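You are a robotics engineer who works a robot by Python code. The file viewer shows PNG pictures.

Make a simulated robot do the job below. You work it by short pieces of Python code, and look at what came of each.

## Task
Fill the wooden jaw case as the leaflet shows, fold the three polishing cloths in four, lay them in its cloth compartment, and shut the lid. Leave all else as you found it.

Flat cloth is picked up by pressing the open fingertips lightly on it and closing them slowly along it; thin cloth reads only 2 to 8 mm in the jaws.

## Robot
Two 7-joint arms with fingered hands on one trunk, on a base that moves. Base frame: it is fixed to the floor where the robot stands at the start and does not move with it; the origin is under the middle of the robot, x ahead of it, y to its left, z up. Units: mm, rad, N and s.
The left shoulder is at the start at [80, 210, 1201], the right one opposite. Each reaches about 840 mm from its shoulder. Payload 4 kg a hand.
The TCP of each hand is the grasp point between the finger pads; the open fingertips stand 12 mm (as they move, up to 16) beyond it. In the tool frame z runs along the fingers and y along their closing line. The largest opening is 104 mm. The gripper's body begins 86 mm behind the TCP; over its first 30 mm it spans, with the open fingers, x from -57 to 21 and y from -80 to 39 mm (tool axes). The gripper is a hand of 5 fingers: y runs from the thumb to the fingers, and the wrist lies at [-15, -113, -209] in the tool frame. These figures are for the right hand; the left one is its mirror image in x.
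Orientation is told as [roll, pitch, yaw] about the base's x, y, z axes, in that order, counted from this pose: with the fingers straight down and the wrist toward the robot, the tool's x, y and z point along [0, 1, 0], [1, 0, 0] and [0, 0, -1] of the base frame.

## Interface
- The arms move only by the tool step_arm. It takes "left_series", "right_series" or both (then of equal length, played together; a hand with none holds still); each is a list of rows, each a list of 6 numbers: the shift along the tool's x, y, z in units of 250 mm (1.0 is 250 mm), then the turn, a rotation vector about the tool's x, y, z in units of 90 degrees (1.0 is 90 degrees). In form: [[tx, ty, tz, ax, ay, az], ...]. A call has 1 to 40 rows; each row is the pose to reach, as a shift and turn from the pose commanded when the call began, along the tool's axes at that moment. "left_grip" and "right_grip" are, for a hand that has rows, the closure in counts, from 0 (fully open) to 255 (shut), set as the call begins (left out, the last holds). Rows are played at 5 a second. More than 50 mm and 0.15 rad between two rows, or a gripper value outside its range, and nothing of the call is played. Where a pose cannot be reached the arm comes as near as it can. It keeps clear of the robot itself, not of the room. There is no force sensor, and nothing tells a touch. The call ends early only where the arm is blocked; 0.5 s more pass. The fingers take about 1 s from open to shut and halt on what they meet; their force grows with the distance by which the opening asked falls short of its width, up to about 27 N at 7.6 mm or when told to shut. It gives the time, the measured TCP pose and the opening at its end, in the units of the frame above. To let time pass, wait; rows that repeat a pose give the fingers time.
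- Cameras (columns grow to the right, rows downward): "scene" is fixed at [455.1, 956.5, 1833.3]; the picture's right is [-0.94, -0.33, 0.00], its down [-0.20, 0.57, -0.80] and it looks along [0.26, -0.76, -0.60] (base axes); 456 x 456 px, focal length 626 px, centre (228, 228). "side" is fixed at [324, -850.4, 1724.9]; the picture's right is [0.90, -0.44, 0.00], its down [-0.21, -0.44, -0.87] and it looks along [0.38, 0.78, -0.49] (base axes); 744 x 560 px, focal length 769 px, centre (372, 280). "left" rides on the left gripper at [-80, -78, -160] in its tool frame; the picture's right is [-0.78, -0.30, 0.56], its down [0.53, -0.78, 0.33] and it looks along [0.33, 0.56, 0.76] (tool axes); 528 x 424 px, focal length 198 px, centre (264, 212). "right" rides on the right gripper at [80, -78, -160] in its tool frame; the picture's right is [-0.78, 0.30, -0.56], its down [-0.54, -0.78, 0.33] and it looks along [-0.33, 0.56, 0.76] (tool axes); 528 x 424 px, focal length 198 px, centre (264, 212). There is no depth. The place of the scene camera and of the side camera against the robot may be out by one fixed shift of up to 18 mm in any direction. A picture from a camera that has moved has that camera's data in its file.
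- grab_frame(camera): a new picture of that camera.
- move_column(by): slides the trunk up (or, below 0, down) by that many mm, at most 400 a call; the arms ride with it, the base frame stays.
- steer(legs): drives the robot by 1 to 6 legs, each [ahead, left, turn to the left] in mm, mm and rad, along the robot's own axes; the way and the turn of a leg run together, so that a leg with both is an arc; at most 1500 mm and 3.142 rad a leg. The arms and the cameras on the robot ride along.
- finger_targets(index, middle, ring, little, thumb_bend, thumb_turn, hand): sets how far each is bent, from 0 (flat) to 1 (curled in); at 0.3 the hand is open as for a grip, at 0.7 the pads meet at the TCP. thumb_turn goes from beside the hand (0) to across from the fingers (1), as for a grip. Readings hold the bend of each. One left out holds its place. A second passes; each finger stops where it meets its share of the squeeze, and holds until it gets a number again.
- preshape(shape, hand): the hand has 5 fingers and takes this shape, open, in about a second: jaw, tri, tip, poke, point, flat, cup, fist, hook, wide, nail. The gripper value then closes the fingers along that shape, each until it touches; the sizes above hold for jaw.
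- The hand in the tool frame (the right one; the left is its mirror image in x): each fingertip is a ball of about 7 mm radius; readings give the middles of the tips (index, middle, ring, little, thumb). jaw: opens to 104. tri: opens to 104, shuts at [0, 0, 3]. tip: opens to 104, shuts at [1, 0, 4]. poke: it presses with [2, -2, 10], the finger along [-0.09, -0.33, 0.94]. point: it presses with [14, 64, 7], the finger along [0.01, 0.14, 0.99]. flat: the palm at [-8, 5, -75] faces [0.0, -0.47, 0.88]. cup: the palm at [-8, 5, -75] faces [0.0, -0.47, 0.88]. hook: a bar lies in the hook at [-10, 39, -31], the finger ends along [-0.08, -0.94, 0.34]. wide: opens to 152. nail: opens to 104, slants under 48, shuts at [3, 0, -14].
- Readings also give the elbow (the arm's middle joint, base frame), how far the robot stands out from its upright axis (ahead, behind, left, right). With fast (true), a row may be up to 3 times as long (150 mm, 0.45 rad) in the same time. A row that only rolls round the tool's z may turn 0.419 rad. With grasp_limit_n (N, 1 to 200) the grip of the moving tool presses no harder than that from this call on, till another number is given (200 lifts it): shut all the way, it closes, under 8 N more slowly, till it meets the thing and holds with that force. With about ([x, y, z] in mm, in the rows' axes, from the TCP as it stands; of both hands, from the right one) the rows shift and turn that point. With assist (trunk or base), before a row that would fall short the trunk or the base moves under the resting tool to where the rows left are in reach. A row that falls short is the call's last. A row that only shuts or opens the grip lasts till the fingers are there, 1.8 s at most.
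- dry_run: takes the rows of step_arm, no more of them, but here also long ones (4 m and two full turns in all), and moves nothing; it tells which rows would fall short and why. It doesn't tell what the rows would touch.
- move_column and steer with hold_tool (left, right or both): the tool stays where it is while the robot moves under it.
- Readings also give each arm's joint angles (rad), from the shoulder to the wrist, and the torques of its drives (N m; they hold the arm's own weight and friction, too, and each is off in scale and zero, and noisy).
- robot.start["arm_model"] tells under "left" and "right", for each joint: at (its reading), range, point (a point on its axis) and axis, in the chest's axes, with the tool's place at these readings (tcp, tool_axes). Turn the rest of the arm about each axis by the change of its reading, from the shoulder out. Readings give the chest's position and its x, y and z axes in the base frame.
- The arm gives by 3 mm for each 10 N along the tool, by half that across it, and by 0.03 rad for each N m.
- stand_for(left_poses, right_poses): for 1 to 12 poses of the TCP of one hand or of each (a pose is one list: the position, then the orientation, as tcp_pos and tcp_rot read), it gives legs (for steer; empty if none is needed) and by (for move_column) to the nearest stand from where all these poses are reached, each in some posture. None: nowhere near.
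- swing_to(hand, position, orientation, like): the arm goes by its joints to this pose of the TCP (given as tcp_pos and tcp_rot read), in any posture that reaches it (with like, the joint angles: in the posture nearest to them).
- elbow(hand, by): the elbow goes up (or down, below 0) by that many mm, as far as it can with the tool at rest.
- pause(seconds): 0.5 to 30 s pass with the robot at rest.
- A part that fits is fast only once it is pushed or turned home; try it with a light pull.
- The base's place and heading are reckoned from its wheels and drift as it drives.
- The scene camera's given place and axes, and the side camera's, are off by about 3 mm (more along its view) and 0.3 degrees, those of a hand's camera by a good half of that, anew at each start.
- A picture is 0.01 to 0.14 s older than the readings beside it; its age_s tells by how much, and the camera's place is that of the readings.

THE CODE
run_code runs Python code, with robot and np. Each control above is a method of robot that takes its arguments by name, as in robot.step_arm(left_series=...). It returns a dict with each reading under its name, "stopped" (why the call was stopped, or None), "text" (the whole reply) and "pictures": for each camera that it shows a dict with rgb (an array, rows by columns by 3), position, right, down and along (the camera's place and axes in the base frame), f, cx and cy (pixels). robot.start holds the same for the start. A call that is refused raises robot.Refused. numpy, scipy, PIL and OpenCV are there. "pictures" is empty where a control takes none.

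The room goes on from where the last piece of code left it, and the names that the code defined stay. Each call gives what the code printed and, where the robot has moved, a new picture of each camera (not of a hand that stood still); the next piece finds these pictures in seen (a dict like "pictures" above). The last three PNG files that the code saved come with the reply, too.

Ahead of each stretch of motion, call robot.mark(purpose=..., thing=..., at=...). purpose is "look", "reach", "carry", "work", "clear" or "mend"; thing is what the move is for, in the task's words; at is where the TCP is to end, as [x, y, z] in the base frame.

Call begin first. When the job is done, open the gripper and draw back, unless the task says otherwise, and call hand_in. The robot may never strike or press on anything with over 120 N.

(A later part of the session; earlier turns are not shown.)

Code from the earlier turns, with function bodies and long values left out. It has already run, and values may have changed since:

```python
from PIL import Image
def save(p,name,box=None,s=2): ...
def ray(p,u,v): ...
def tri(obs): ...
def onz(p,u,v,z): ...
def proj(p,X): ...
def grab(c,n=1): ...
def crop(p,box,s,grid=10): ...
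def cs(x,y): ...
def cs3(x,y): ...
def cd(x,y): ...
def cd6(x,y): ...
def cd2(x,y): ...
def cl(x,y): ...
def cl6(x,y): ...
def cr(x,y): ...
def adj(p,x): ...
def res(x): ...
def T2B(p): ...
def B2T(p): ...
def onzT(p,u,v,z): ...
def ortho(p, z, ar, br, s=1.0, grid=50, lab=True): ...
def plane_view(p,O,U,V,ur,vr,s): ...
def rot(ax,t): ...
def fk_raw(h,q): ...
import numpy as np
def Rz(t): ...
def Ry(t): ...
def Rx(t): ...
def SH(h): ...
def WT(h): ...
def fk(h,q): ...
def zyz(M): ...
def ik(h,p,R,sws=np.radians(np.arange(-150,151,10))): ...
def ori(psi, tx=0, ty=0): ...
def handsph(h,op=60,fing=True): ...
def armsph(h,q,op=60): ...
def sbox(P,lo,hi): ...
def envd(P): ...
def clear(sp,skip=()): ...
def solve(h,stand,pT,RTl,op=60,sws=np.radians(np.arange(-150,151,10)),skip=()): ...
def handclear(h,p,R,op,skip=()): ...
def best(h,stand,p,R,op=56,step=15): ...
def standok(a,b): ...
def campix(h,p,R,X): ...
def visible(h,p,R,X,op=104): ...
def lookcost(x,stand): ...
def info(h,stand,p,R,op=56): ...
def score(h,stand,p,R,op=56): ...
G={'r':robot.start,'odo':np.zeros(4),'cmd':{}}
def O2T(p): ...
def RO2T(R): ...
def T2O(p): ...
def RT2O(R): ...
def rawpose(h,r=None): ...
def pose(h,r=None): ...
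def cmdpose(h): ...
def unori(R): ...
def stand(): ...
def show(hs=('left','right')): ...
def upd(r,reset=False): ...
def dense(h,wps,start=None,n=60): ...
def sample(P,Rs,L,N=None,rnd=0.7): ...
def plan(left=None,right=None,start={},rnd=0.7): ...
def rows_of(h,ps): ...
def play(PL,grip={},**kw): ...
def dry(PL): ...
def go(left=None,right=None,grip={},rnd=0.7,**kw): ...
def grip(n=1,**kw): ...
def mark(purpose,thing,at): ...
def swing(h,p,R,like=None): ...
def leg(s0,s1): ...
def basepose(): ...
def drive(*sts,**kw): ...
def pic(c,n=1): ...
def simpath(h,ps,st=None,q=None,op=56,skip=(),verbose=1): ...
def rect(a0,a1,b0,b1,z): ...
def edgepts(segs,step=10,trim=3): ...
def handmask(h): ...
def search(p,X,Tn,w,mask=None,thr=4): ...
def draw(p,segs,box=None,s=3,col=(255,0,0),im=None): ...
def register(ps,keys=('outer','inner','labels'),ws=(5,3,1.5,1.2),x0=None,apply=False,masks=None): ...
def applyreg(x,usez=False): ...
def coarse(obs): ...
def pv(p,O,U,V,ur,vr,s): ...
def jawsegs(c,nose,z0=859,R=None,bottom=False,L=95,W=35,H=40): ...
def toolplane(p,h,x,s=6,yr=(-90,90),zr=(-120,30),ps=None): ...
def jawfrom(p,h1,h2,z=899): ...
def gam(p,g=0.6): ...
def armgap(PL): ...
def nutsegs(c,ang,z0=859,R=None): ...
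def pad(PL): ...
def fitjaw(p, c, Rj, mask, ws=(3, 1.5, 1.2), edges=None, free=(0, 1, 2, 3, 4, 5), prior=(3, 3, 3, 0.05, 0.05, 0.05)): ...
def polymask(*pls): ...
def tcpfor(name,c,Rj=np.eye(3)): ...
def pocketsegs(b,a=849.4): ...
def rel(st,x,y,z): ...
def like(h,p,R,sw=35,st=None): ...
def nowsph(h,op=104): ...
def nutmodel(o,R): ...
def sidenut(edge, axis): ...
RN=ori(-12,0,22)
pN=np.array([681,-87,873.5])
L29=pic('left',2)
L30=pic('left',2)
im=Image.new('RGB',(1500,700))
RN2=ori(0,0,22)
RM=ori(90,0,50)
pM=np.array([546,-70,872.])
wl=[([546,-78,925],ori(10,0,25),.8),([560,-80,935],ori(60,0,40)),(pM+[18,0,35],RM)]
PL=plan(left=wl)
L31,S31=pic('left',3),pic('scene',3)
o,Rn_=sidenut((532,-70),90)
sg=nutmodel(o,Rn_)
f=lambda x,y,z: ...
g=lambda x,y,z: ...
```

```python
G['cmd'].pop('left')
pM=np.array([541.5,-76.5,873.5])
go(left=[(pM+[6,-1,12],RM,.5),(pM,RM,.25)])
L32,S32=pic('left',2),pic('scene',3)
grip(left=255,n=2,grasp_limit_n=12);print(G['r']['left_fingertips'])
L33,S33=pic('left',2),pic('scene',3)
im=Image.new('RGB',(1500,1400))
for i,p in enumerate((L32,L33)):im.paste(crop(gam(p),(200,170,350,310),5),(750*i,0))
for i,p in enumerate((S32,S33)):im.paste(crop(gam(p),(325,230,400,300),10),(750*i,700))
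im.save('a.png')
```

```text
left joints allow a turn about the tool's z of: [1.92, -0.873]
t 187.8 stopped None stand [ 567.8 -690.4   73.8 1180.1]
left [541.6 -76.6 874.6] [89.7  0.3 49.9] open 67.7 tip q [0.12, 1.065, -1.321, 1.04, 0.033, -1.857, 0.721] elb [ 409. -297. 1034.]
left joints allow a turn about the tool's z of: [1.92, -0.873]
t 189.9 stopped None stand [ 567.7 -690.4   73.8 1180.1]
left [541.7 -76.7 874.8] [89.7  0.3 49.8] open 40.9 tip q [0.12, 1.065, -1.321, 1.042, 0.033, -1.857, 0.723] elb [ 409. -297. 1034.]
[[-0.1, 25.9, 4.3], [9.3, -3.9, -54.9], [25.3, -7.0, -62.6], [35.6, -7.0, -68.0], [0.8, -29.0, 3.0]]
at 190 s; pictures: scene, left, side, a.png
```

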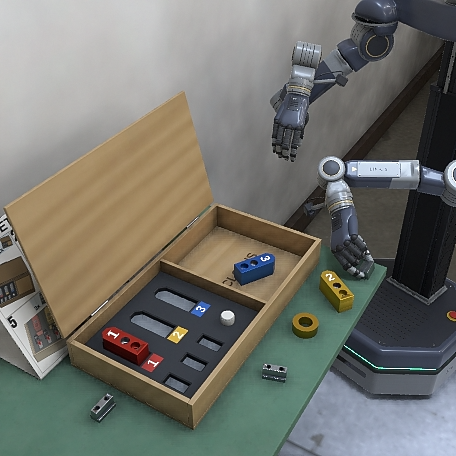

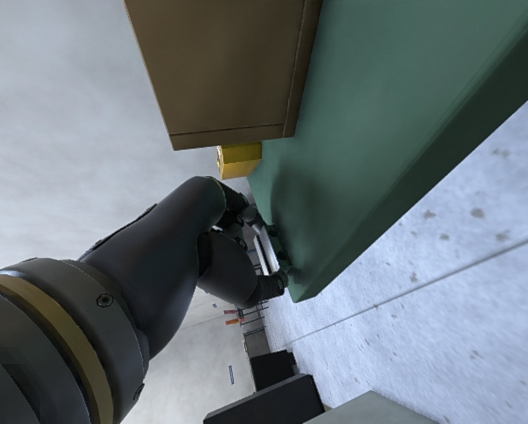

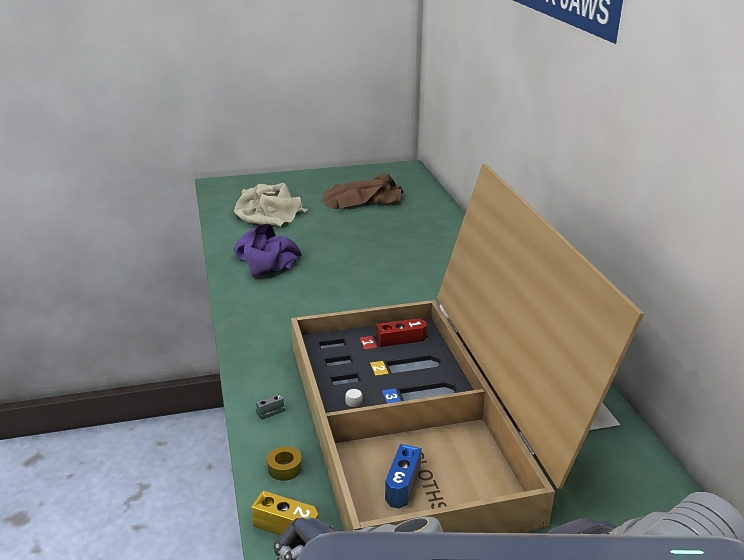

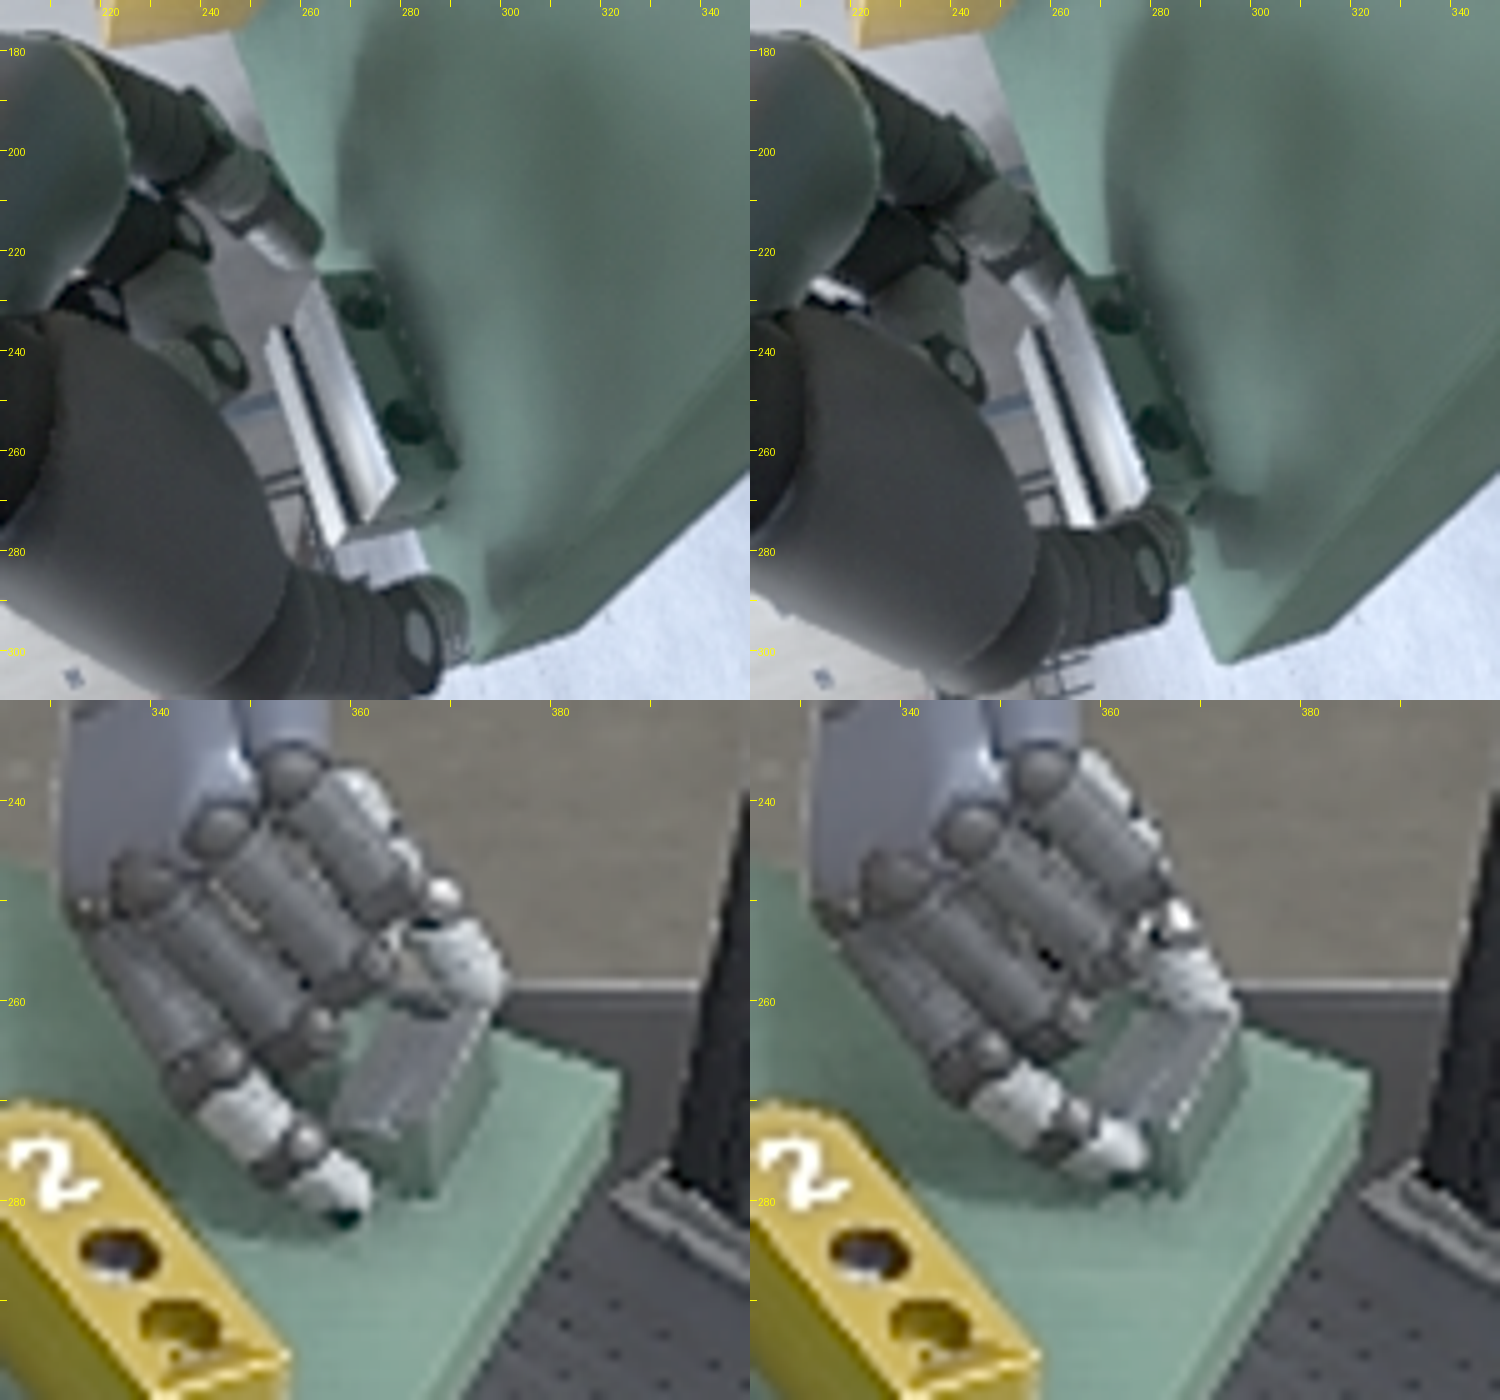

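```python
RM2=ori(80,0,-42)
wl=[(pM+[6,3,14],RM,.4),([562,-66,892],ori(85,0,5)),([575,-62,884],RM2)]
PL=plan(left=wl);simpath('left',PL['left'],op=45)
play(PL);show(['left']);print(G['r']['left_fingertips'])
L34,S34=pic('left',2),pic('scene',3)
im=Image.new('RGB',(1500,700))
im.paste(crop(gam(L34),(200,170,350,310),5),(0,0));im.paste(crop(gam(S34),(315,225,390,295),10),(750,0));im.save('a.png')
```

```text
left rows 15 clear (3.5, 'table', 0, 0) margin (0.15, 6, 0) end sw 27 [ 0.75  0.64 -0.79  1.39  0.96 -1.05  0.36]
left joints allow a turn about the tool's z of: [1.571, -2.269]
t 193.4 stopped None stand [ 567.  -690.4   73.8 1179.1]
left [576.1 -61.6 884.9] [ 80.4   0.2 -42.2] open 0.1 tip q [0.712, 0.63, -0.738, 1.393, 0.942, -1.066, 0.36] elb [ 308. -414.  924.]
[[-2.9, 2.6, 4.5], [9.1, -4.1, -51.1], [24.7, -6.8, -59.2], [35.7, -8.3, -64.9], [0.1, -7.7, 4.6]]
at 196 s; pictures: scene, left, side, a.png
```

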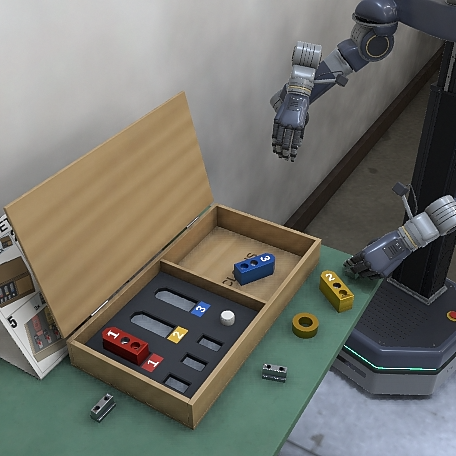

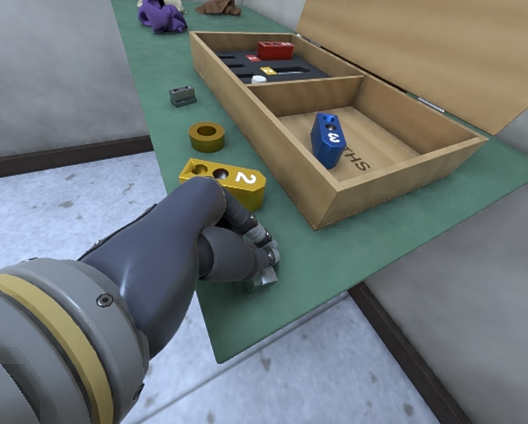

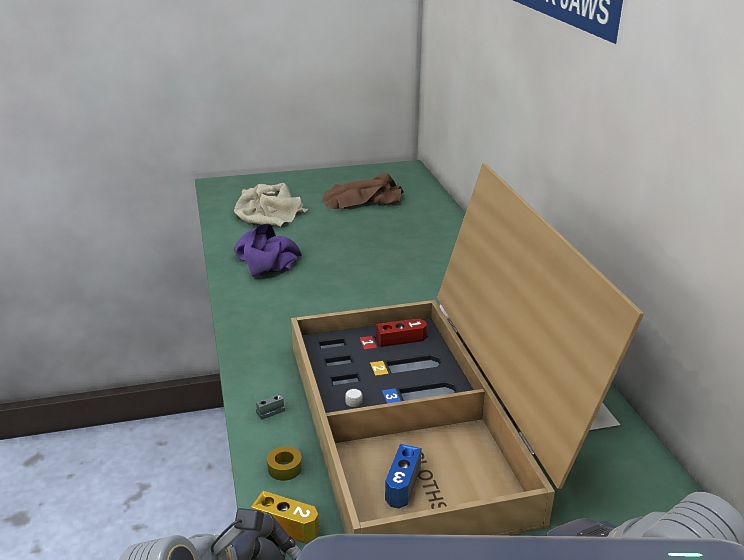

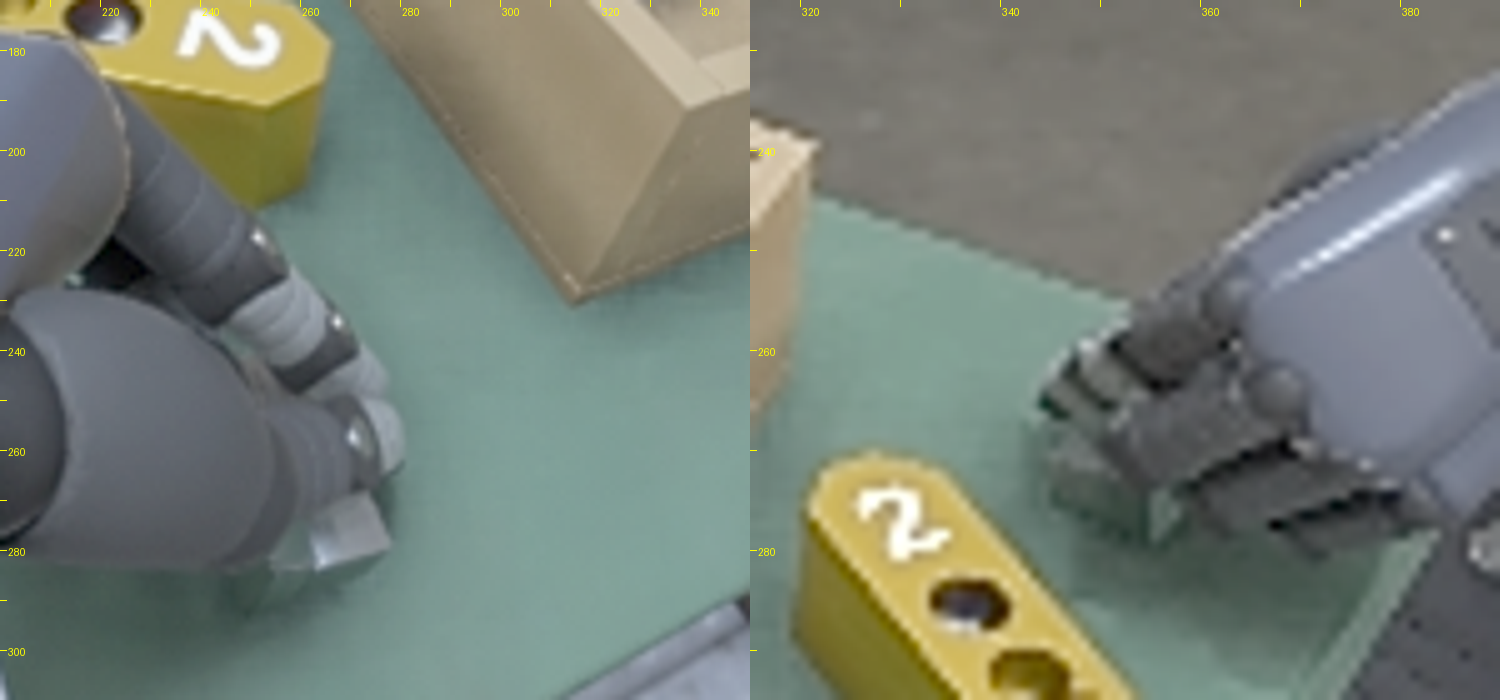

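```python
go(left=[([574,-64,915],ori(80,0,-30),.7),([580,-70,925],ori(80,0,28))])
upd(robot.preshape(shape='tri',hand='left'))
L35,S35,R35=pic('left',3),pic('scene',3),pic('right',3)
crop(gam(L35),(220,180,350,310),8).save('a.png');crop(gam(S35),(325,235,385,295),14).save('b.png')
```

```text
left joints allow a turn about the tool's z of: [2.094, -1.571]
t 200.6 stopped None stand [ 567.3 -690.2   73.8 1179.3]
left [581.2 -70.8 924.4] [80.1  0.3 27.7] open 0.1 tip q [0.284, 1.126, -1.197, 1.34, 0.241, -1.731, 0.696] elb [ 368. -289. 1043.]
at 206 s; pictures: scene, left, side, a.png, b.png
```

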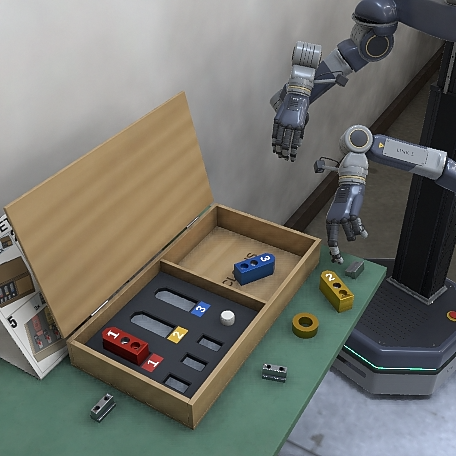

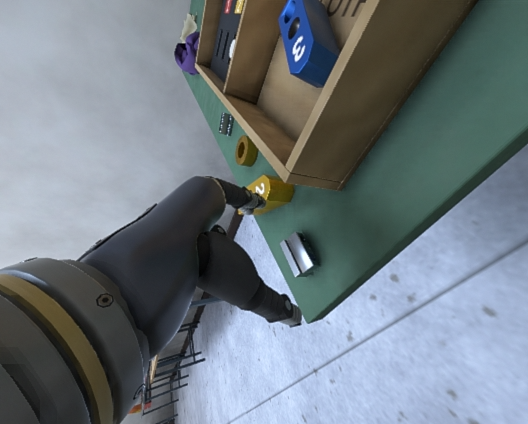

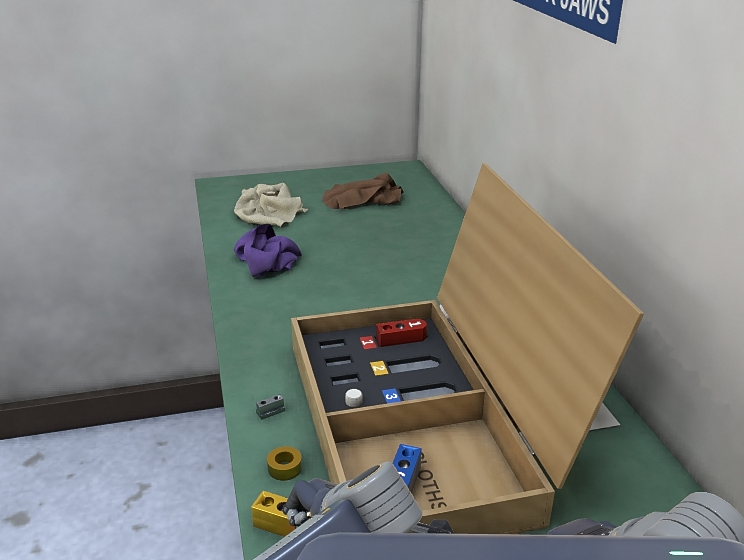

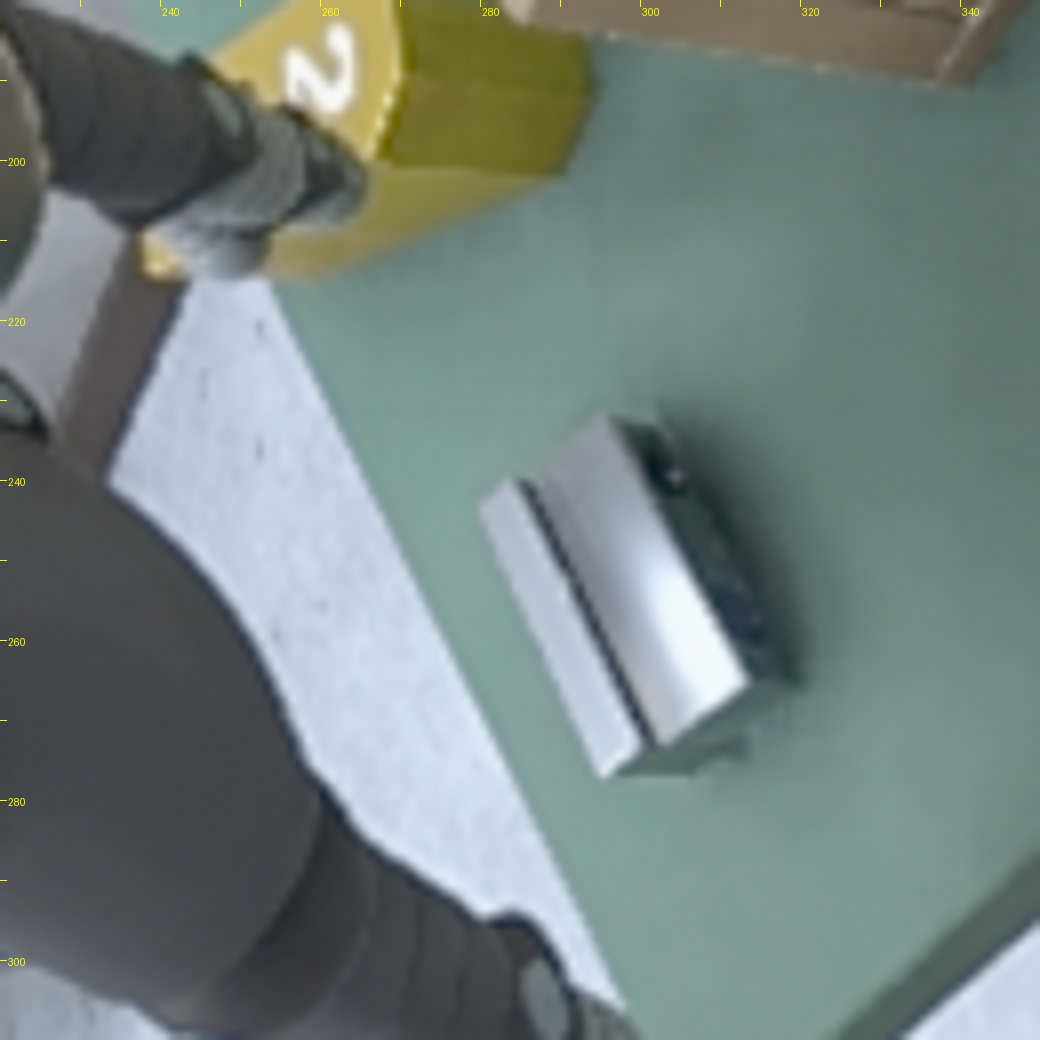

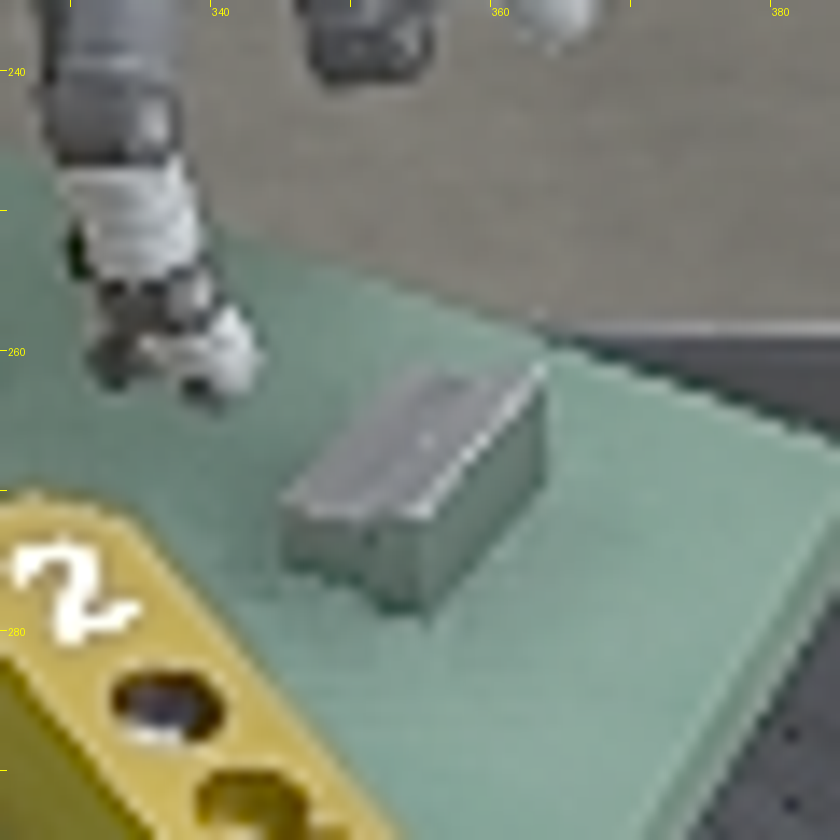

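```python
f=lambda x,y,z:onzT(L35,220+x/8,180+y/8,z);g=lambda x,y,z:onzT(S35,325+x/14,235+y/14,z)
print('scene low edge',g(430,618,859),g(550,485,859),'top',g(425,517,880),g(548,366,880),'stem',g(278,502,876.5))
print('left: flange top',f(478,512,880),f(605,779,880),'stem top',f(607,417,876.5),f(749,681,876.5),'corner',onzT(L35,343,190,859),onzT(L35,308.5,323.5,859))
print(B2T(tri([(L35,220+478/8,180+512/8),(S35,325+425/14,235+517/14)])[0]),B2T(tri([(L35,220+605/8,180+779/8),(S35,325+548/14,235+366/14)])[0]))
```

```text
scene low edge [548.4 -39.6 859. ] [543.6 -81.7 859. ] top [551.8 -39.  880. ] [548.6 -85.9 880. ] stem [575.2 -34.  876.5]
left: flange top [548.5 -38.  880. ] [545.  -84.8 880. ] stem top [579.2 -46.3 876.5] [575.  -90.  876.5] corner [647.7 -52.9 859. ] [ 503.7 -123.3  859. ]
[550.849 -38.671 881.1  ] [547.62  -85.317 881.4  ]
at 206 s; pictures: none, as the robot has not moved
```

```python
G['cmd'].pop('left')
RM=ori(86,0,25);pM=np.array([563,-62.5,874.8])
go(left=[(pM+[4,-2,25],RM,.5),(pM,RM,.3)],grip={'left':105})
grip(left=255,n=5,grasp_limit_n=15);print(G['r']['left_fingertips'])
piv=np.array([546.5,-62,860.5]);ax=np.array([np.cos(np.radians(86)),np.sin(np.radians(86)),0])
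def arc(p,R,piv,ax,deg,n):
    return [(piv+rot(ax,np.radians(t))@(p-piv),rot(ax,np.radians(t))@R) for t in np.linspace(0,deg,n+1)[1:]]
ps=arc(pM,RM,piv,ax,-75,11);print(ps[-1][0],unori(ps[-1][1]))
if G['r']['left_opening']>25:
    play({'left':ps});show(['left']);print(G['r']['left_fingertips'])
L36,S36=pic('left',3),pic('scene',3)
im=Image.new('RGB',(1500,700))
im.paste(crop(gam(L36),(200,170,350,310),5),(0,0));im.paste(crop(gam(S36),(315,225,390,295),10),(750,0));im.save('a.png')
```

```text
left joints allow a turn about the tool's z of: [2.094, -1.396]
t 209.5 stopped None stand [ 567.2 -690.2   73.8 1179.3]
left [563.9 -59.9 875.3] [85.6 -0.1 25. ] open 60.9 tri q [0.321, 1.03, -1.206, 1.278, 0.178, -1.641, 0.778] elb [ 358. -306. 1019.]
left joints allow a turn about the tool's z of: [2.094, -1.396]
t 211.6 stopped None stand [ 567.2 -690.1   73.8 1179.3]
left [563.9 -59.8 875.6] [85.7 -0.3 25. ] open 38.3 tri q [0.321, 1.03, -1.206, 1.279, 0.176, -1.641, 0.778] elb [ 356. -306. 1020.]
[[-9.1, 23.3, 4.0], [8.1, 24.4, 4.2], [24.4, -6.7, -62.2], [37.0, -7.6, -68.4], [0.0, -31.8, 2.8]]
[537.025 -60.684 880.134] [ 86.   0. -50.]
left joints allow a turn about the tool's z of: [1.571, -2.443]
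t 214.9 stopped None stand [ 566.6 -690.3   73.8 1179. ]
left [536.4 -58.8 883.2] [ 85.5  -0.2 -50. ] open 37.6 tri q [0.878, 0.572, -0.791, 1.4, 1.084, -1.0, 0.309] elb [ 289. -444.  919.]
[[-9.1, 23.3, 4.0], [8.1, 24.4, 4.2], [24.8, -4.8, -65.1], [36.9, -6.1, -69.6], [0.0, -31.8, 2.8]]
at 215 s; pictures: scene, left, side, a.png
```

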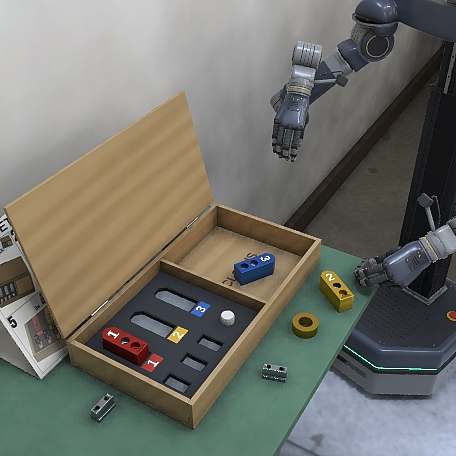

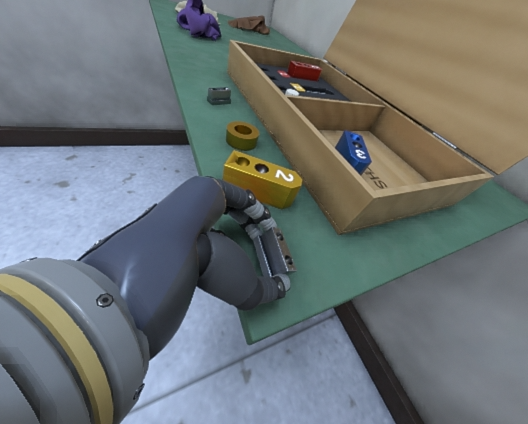

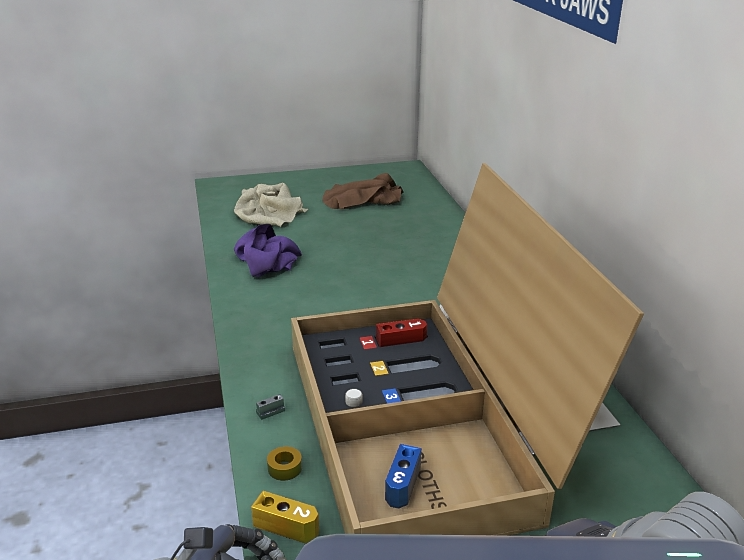

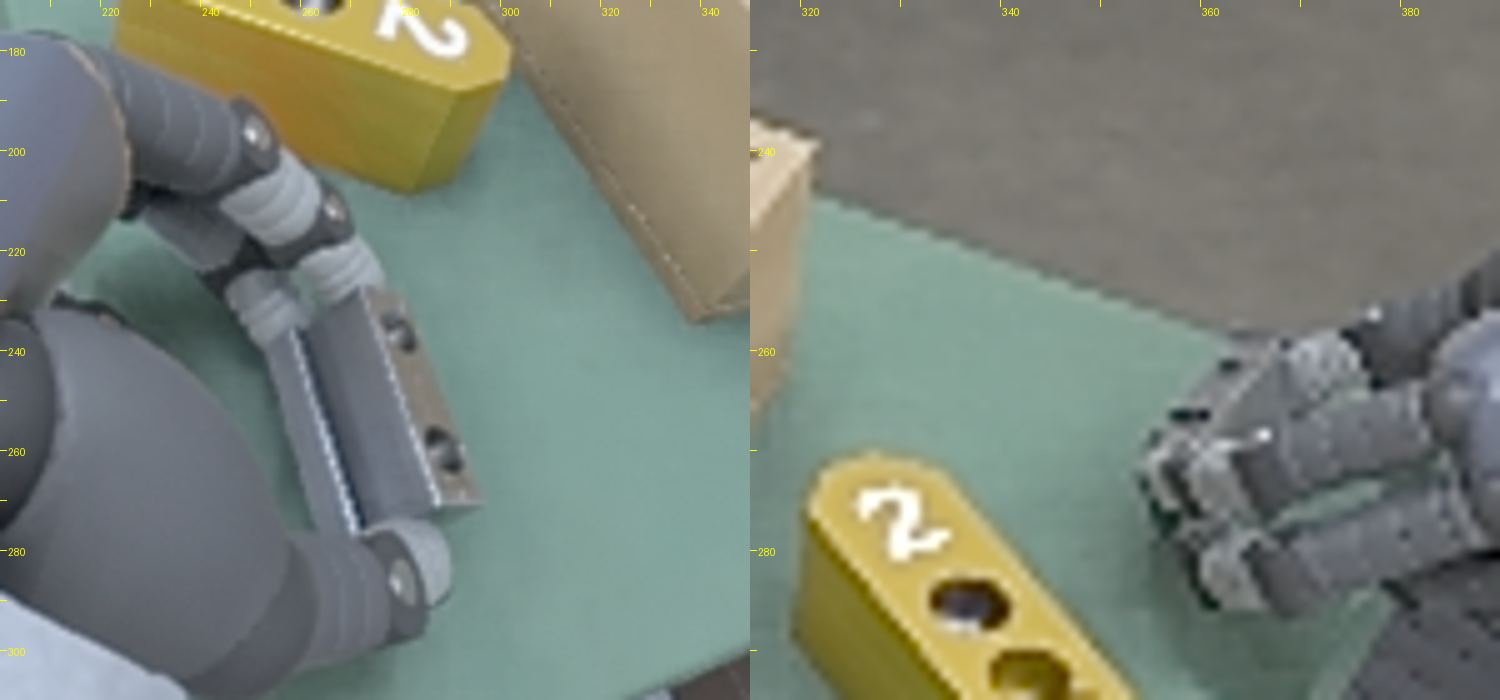

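```python
p,R=cmdpose('left')
go(left=[(p+[6,0,-1],R,.25)])
mark('clear','T-nut',[470,-130,960])
grip(left=100,grasp_limit_n=200)
st=stand()
wl=[(p+[-22,0,35],R,.6),(rel(st,450,200,900),ori(73,0,-10))]
PL=plan(left=wl);simpath('left',PL['left'],op=60);print(rel(st,450,200,900))
play({'left':plan(left=wl[:1])['left']})
S37,L37=pic('scene',3),pic('left',2)
crop(gam(S37),(325,235,395,295),12).save('b.png')
```

```text
left joints allow a turn about the tool's z of: [1.571, -2.443]
t 215.4 stopped None stand [ 566.7 -690.2   73.8 1179. ]
left [541.2 -59.6 880.4] [ 85.4  -0.1 -49.7] open 37.6 tri q [0.869, 0.567, -0.794, 1.401, 1.073, -0.99, 0.318] elb [ 292. -441.  918.]
left joints allow a turn about the tool's z of: [1.571, -2.443]
t 216.9 stopped None stand [ 566.7 -690.5   73.8 1179. ]
left [541.6 -59.4 880.9] [ 85.5  -0.3 -49.9] open 64.0 tri q [0.867, 0.567, -0.794, 1.401, 1.073, -0.988, 0.319] elb [ 292. -441.  918.]
left rows 9 clear (9.9, 'table', 3, 0) margin (0.44, 6, 8) end sw 24 [ 1.08  0.46 -1.08  2.07  0.48 -1.57  0.33]
[ 500.103 -202.525  900.   ]
left joints allow a turn about the tool's z of: [1.745, -2.443]
at 218 s; pictures: scene, left, side, b.png
```

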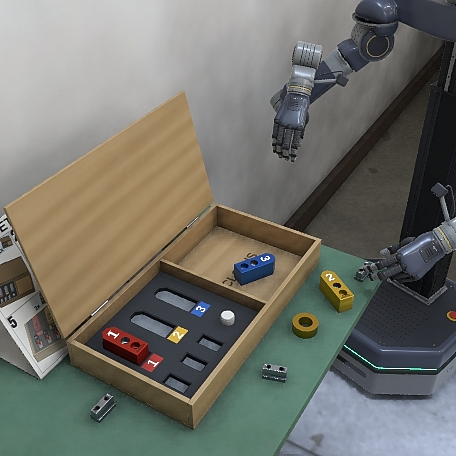

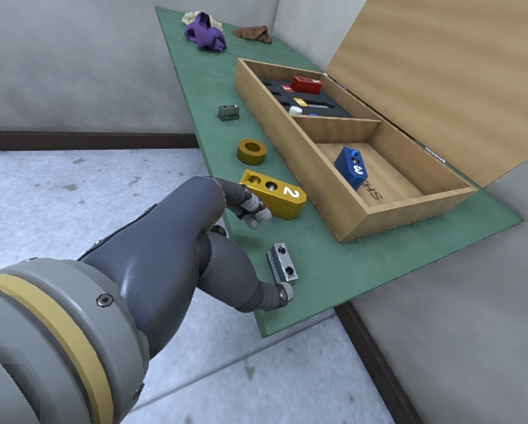

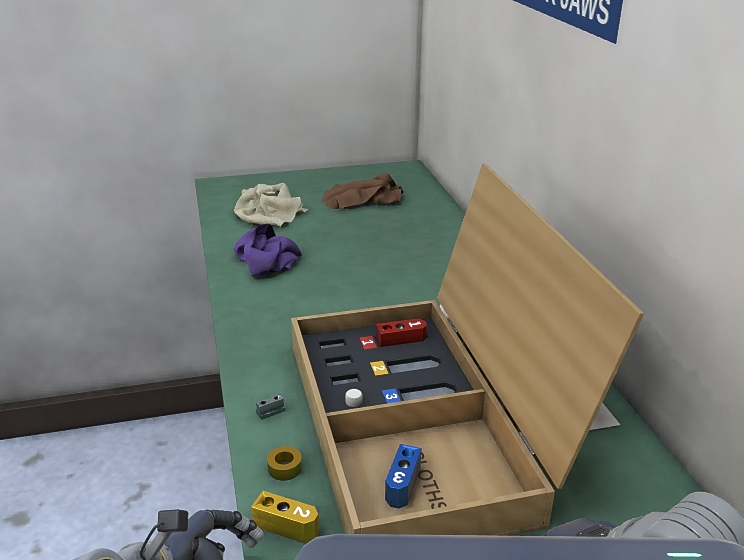

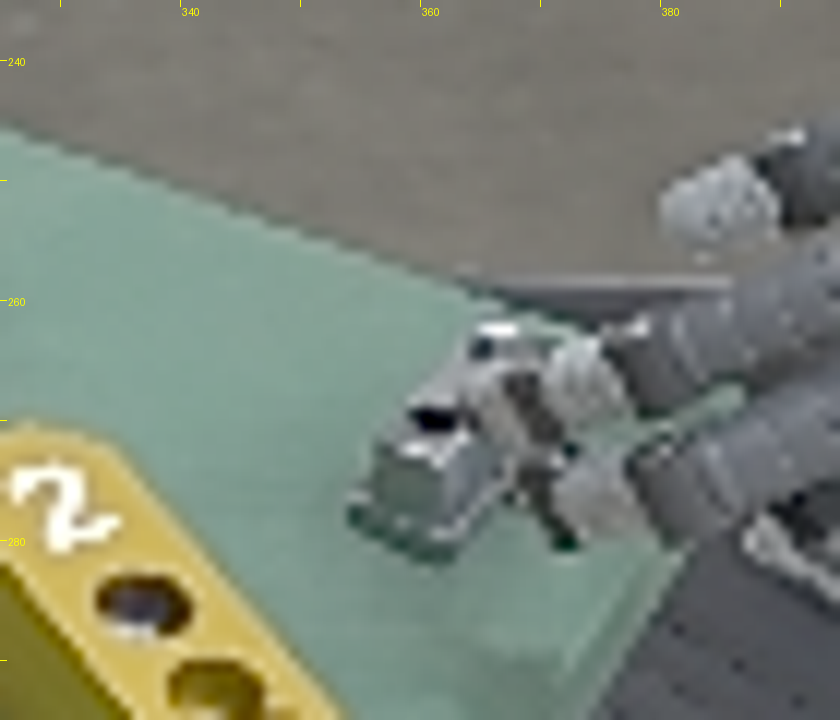

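```python
D37=pic('side',3)
im=Image.new('RGB',(1500,1300))
im.paste(ortho(S37,899,(520,820),(-30,130),4,20),(0,0));im.paste(ortho(S37,884,(760,860),(500,640),5,20),(660,0));im.paste(ortho(L37,884,(500,600),(-120,0),5,20),(660,520));im.save('a.png')
print(jawfrom(S37,(285+415/8,245+325/8),(285+464/8,245+380/8)))
KF={'yP':('right',[570,42,886],55),'yQ':('right',[849,343,925],90),'bP':('right',[750,77,896],-32),'bQ':('right',[849,257,925],90),
'cP':('right',[540,-60,878],-4),'cQ':('right',[716,327,900],90),'aP':('right',[578,310,878],109.5),'aQ':('right',[716,385,900],90),
'aPl':('left',[578,310,878],-70.5),'aQl':('left',[716,385,900],-90),'BP':('left',[808,560,878],-5),'BQ':('left',[716,443,900],-90),'rP':('right',[582,163,875],70),'rQ':('right',[716,258,912],70)}
def score2(h,stand,p,R,op=50):
    so=[s for s in solve(h,stand,np.array(p,float),R,op,np.radians([20,35,50])) if s[2][1]>0.15 and s[2][5]<0]
    return max([min(s[0]*150,s[4]) for s in so],default=-99)
R_=[]
for a in(200,230,260,290):
  for b in(280,330,380,430):
    for hd in(-15,0,15):
      for z in(1220,1280,1340):
        sc=[score2(h,(a,b,hd,z),p,ori(ps)) for h,p,ps in KF.values()];R_.append((min(sc),a,b,hd,z,np.round(sc)))
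R_.sort(key=lambda t:-t[0]);print(list(KF))
for r in R_[:8]:print(r)
```

```text
holes [563.3  46.8 899. ] [543.2  60.4 899. ] 24.3
(array([567.027,  44.278]), np.float64(-34.08294671350976))
['yP', 'yQ', 'bP', 'bQ', 'cP', 'cQ', 'aP', 'aQ', 'aPl', 'aQl', 'BP', 'BQ', 'rP', 'rQ']
(np.float64(31.217239359155126), 260, 430, -15, 1220, array([ 62.,  39.,  89.,  31.,  38.,  87.,  66.,  97.,  81., 106.,  98.,  97.,  82.,  97.]))
(np.float64(12.124326213165537), 290, 430, -15, 1220, array([ 43.,  85.,  85.,  71.,  12.,  87.,  67.,  97.,  58., 107.,  87.,  98.,  68.,  96.]))
(np.float64(8.084687295576154), 200, 430, 0, 1220, array([ 41.,  32.,  93.,  18.,   8.,  84.,  62.,  94., 128., 109., 125., 100.,  51.,  95.]))
(np.float64(2.0826154951306464), 260, 380, -15, 1220, array([ 60.,  28.,  78.,  39.,   2.,  95.,  77., 105.,  64.,  99.,  93.,  88.,  94., 104.]))
(-99, 200, 280, -15, 1220, array([106., -99.,  73., -99.,  41., 108.,  92.,  83.,  64.,  79., 104.,  67., 114., 120.]))
(-99, 200, 280, -15, 1280, array([105., -99.,  95., -99.,  26.,  89., 107.,  60.,  49.,  93., 116.,  81., 134., 127.]))
(-99, 200, 280, -15, 1340, array([101., -99., 117., -99.,  19.,  56., 100.,   6.,  41., 108., 108.,  95., 142., 116.]))
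(-99, 200, 280, 0, 1220, array([ 42., -99.,  60.,  19., -99., 109.,  94., 118.,  97.,  84., 139.,  73.,  96., 116.]))
at 218 s; pictures: a.png
```

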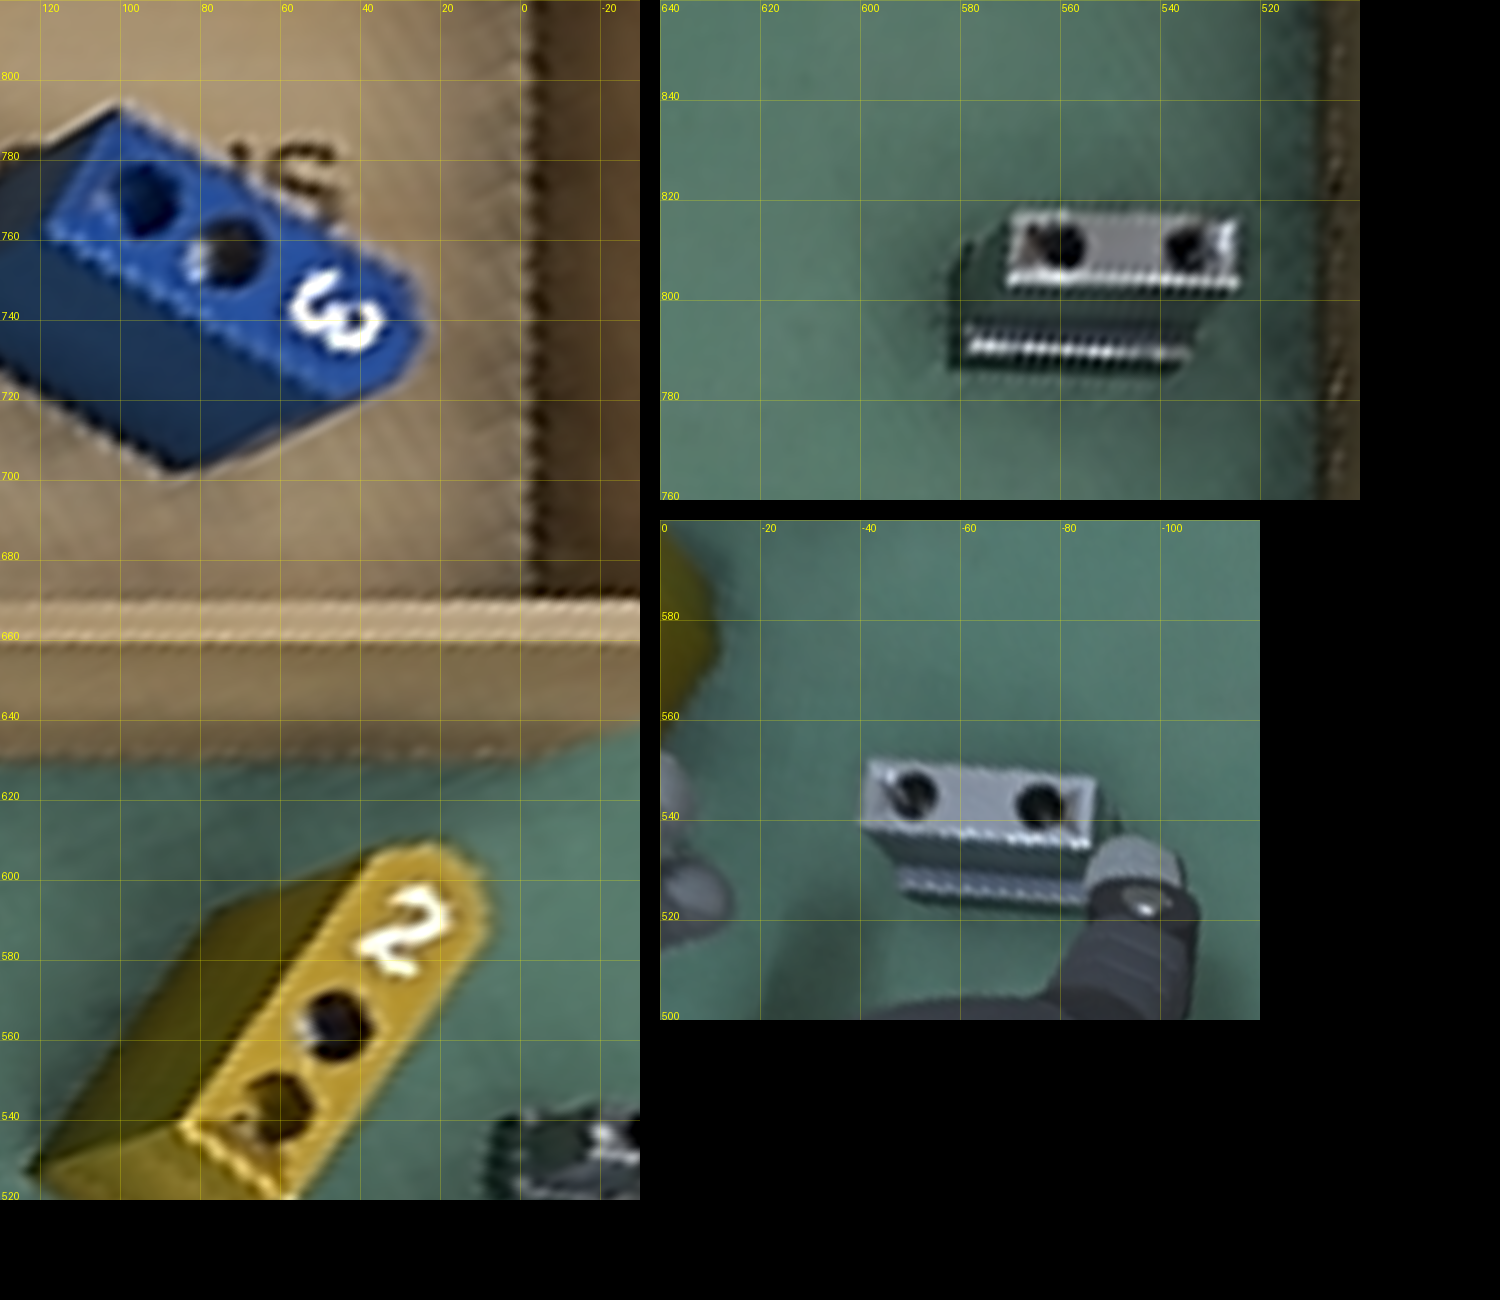

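```python
import inspect,os,time
print(stand())
show()
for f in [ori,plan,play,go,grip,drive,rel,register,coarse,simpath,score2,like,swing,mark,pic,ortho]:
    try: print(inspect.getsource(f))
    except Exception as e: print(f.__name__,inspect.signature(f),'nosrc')
print(os.getcwd(),os.listdir('.')[:50])
```

```text
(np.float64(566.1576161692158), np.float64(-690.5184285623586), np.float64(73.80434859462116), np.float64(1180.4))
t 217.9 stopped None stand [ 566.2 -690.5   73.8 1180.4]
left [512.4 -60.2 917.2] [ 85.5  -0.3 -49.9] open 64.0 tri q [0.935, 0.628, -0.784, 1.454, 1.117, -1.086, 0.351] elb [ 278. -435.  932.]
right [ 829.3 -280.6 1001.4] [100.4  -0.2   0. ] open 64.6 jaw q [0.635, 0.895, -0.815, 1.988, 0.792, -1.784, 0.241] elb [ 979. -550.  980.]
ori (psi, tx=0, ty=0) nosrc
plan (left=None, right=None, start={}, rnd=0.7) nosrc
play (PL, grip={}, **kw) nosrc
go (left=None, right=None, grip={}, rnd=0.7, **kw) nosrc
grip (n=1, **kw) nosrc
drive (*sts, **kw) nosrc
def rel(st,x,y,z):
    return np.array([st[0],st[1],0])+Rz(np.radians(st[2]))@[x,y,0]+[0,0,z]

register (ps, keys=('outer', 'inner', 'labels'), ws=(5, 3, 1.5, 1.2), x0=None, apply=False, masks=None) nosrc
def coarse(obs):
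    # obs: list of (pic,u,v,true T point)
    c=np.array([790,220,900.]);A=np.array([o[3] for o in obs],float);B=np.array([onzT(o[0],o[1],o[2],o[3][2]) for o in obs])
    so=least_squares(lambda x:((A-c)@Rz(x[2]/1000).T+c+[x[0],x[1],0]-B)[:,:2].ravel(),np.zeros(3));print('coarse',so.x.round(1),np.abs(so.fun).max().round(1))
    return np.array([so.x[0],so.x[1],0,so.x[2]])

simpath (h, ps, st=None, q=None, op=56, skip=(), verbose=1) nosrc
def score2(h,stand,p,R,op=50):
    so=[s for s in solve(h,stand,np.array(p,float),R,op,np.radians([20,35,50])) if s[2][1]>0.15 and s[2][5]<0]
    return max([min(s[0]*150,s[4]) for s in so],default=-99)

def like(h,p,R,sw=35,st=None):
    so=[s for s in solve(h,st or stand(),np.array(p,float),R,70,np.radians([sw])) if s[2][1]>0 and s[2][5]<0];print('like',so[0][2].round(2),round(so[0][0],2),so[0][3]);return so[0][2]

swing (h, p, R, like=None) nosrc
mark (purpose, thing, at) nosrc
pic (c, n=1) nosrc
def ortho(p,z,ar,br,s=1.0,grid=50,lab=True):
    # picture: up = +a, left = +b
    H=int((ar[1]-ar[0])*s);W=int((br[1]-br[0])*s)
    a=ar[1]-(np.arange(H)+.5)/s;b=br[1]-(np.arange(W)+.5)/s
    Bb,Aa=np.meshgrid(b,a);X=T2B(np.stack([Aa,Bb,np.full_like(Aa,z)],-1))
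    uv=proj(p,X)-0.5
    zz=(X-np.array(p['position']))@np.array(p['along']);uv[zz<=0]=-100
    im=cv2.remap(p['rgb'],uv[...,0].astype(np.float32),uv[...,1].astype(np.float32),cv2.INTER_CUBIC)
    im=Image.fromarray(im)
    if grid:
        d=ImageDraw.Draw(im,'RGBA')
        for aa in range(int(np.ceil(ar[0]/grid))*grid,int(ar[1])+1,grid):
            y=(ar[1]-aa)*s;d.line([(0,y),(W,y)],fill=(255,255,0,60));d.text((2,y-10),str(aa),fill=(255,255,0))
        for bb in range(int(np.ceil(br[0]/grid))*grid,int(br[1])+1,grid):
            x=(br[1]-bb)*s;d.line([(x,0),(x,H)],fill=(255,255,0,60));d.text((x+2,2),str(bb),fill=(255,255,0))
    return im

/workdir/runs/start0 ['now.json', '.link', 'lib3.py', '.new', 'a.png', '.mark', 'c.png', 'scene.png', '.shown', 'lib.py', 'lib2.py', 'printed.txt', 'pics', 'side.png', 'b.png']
at 218 s; pictures: none, as the robot has not moved
```

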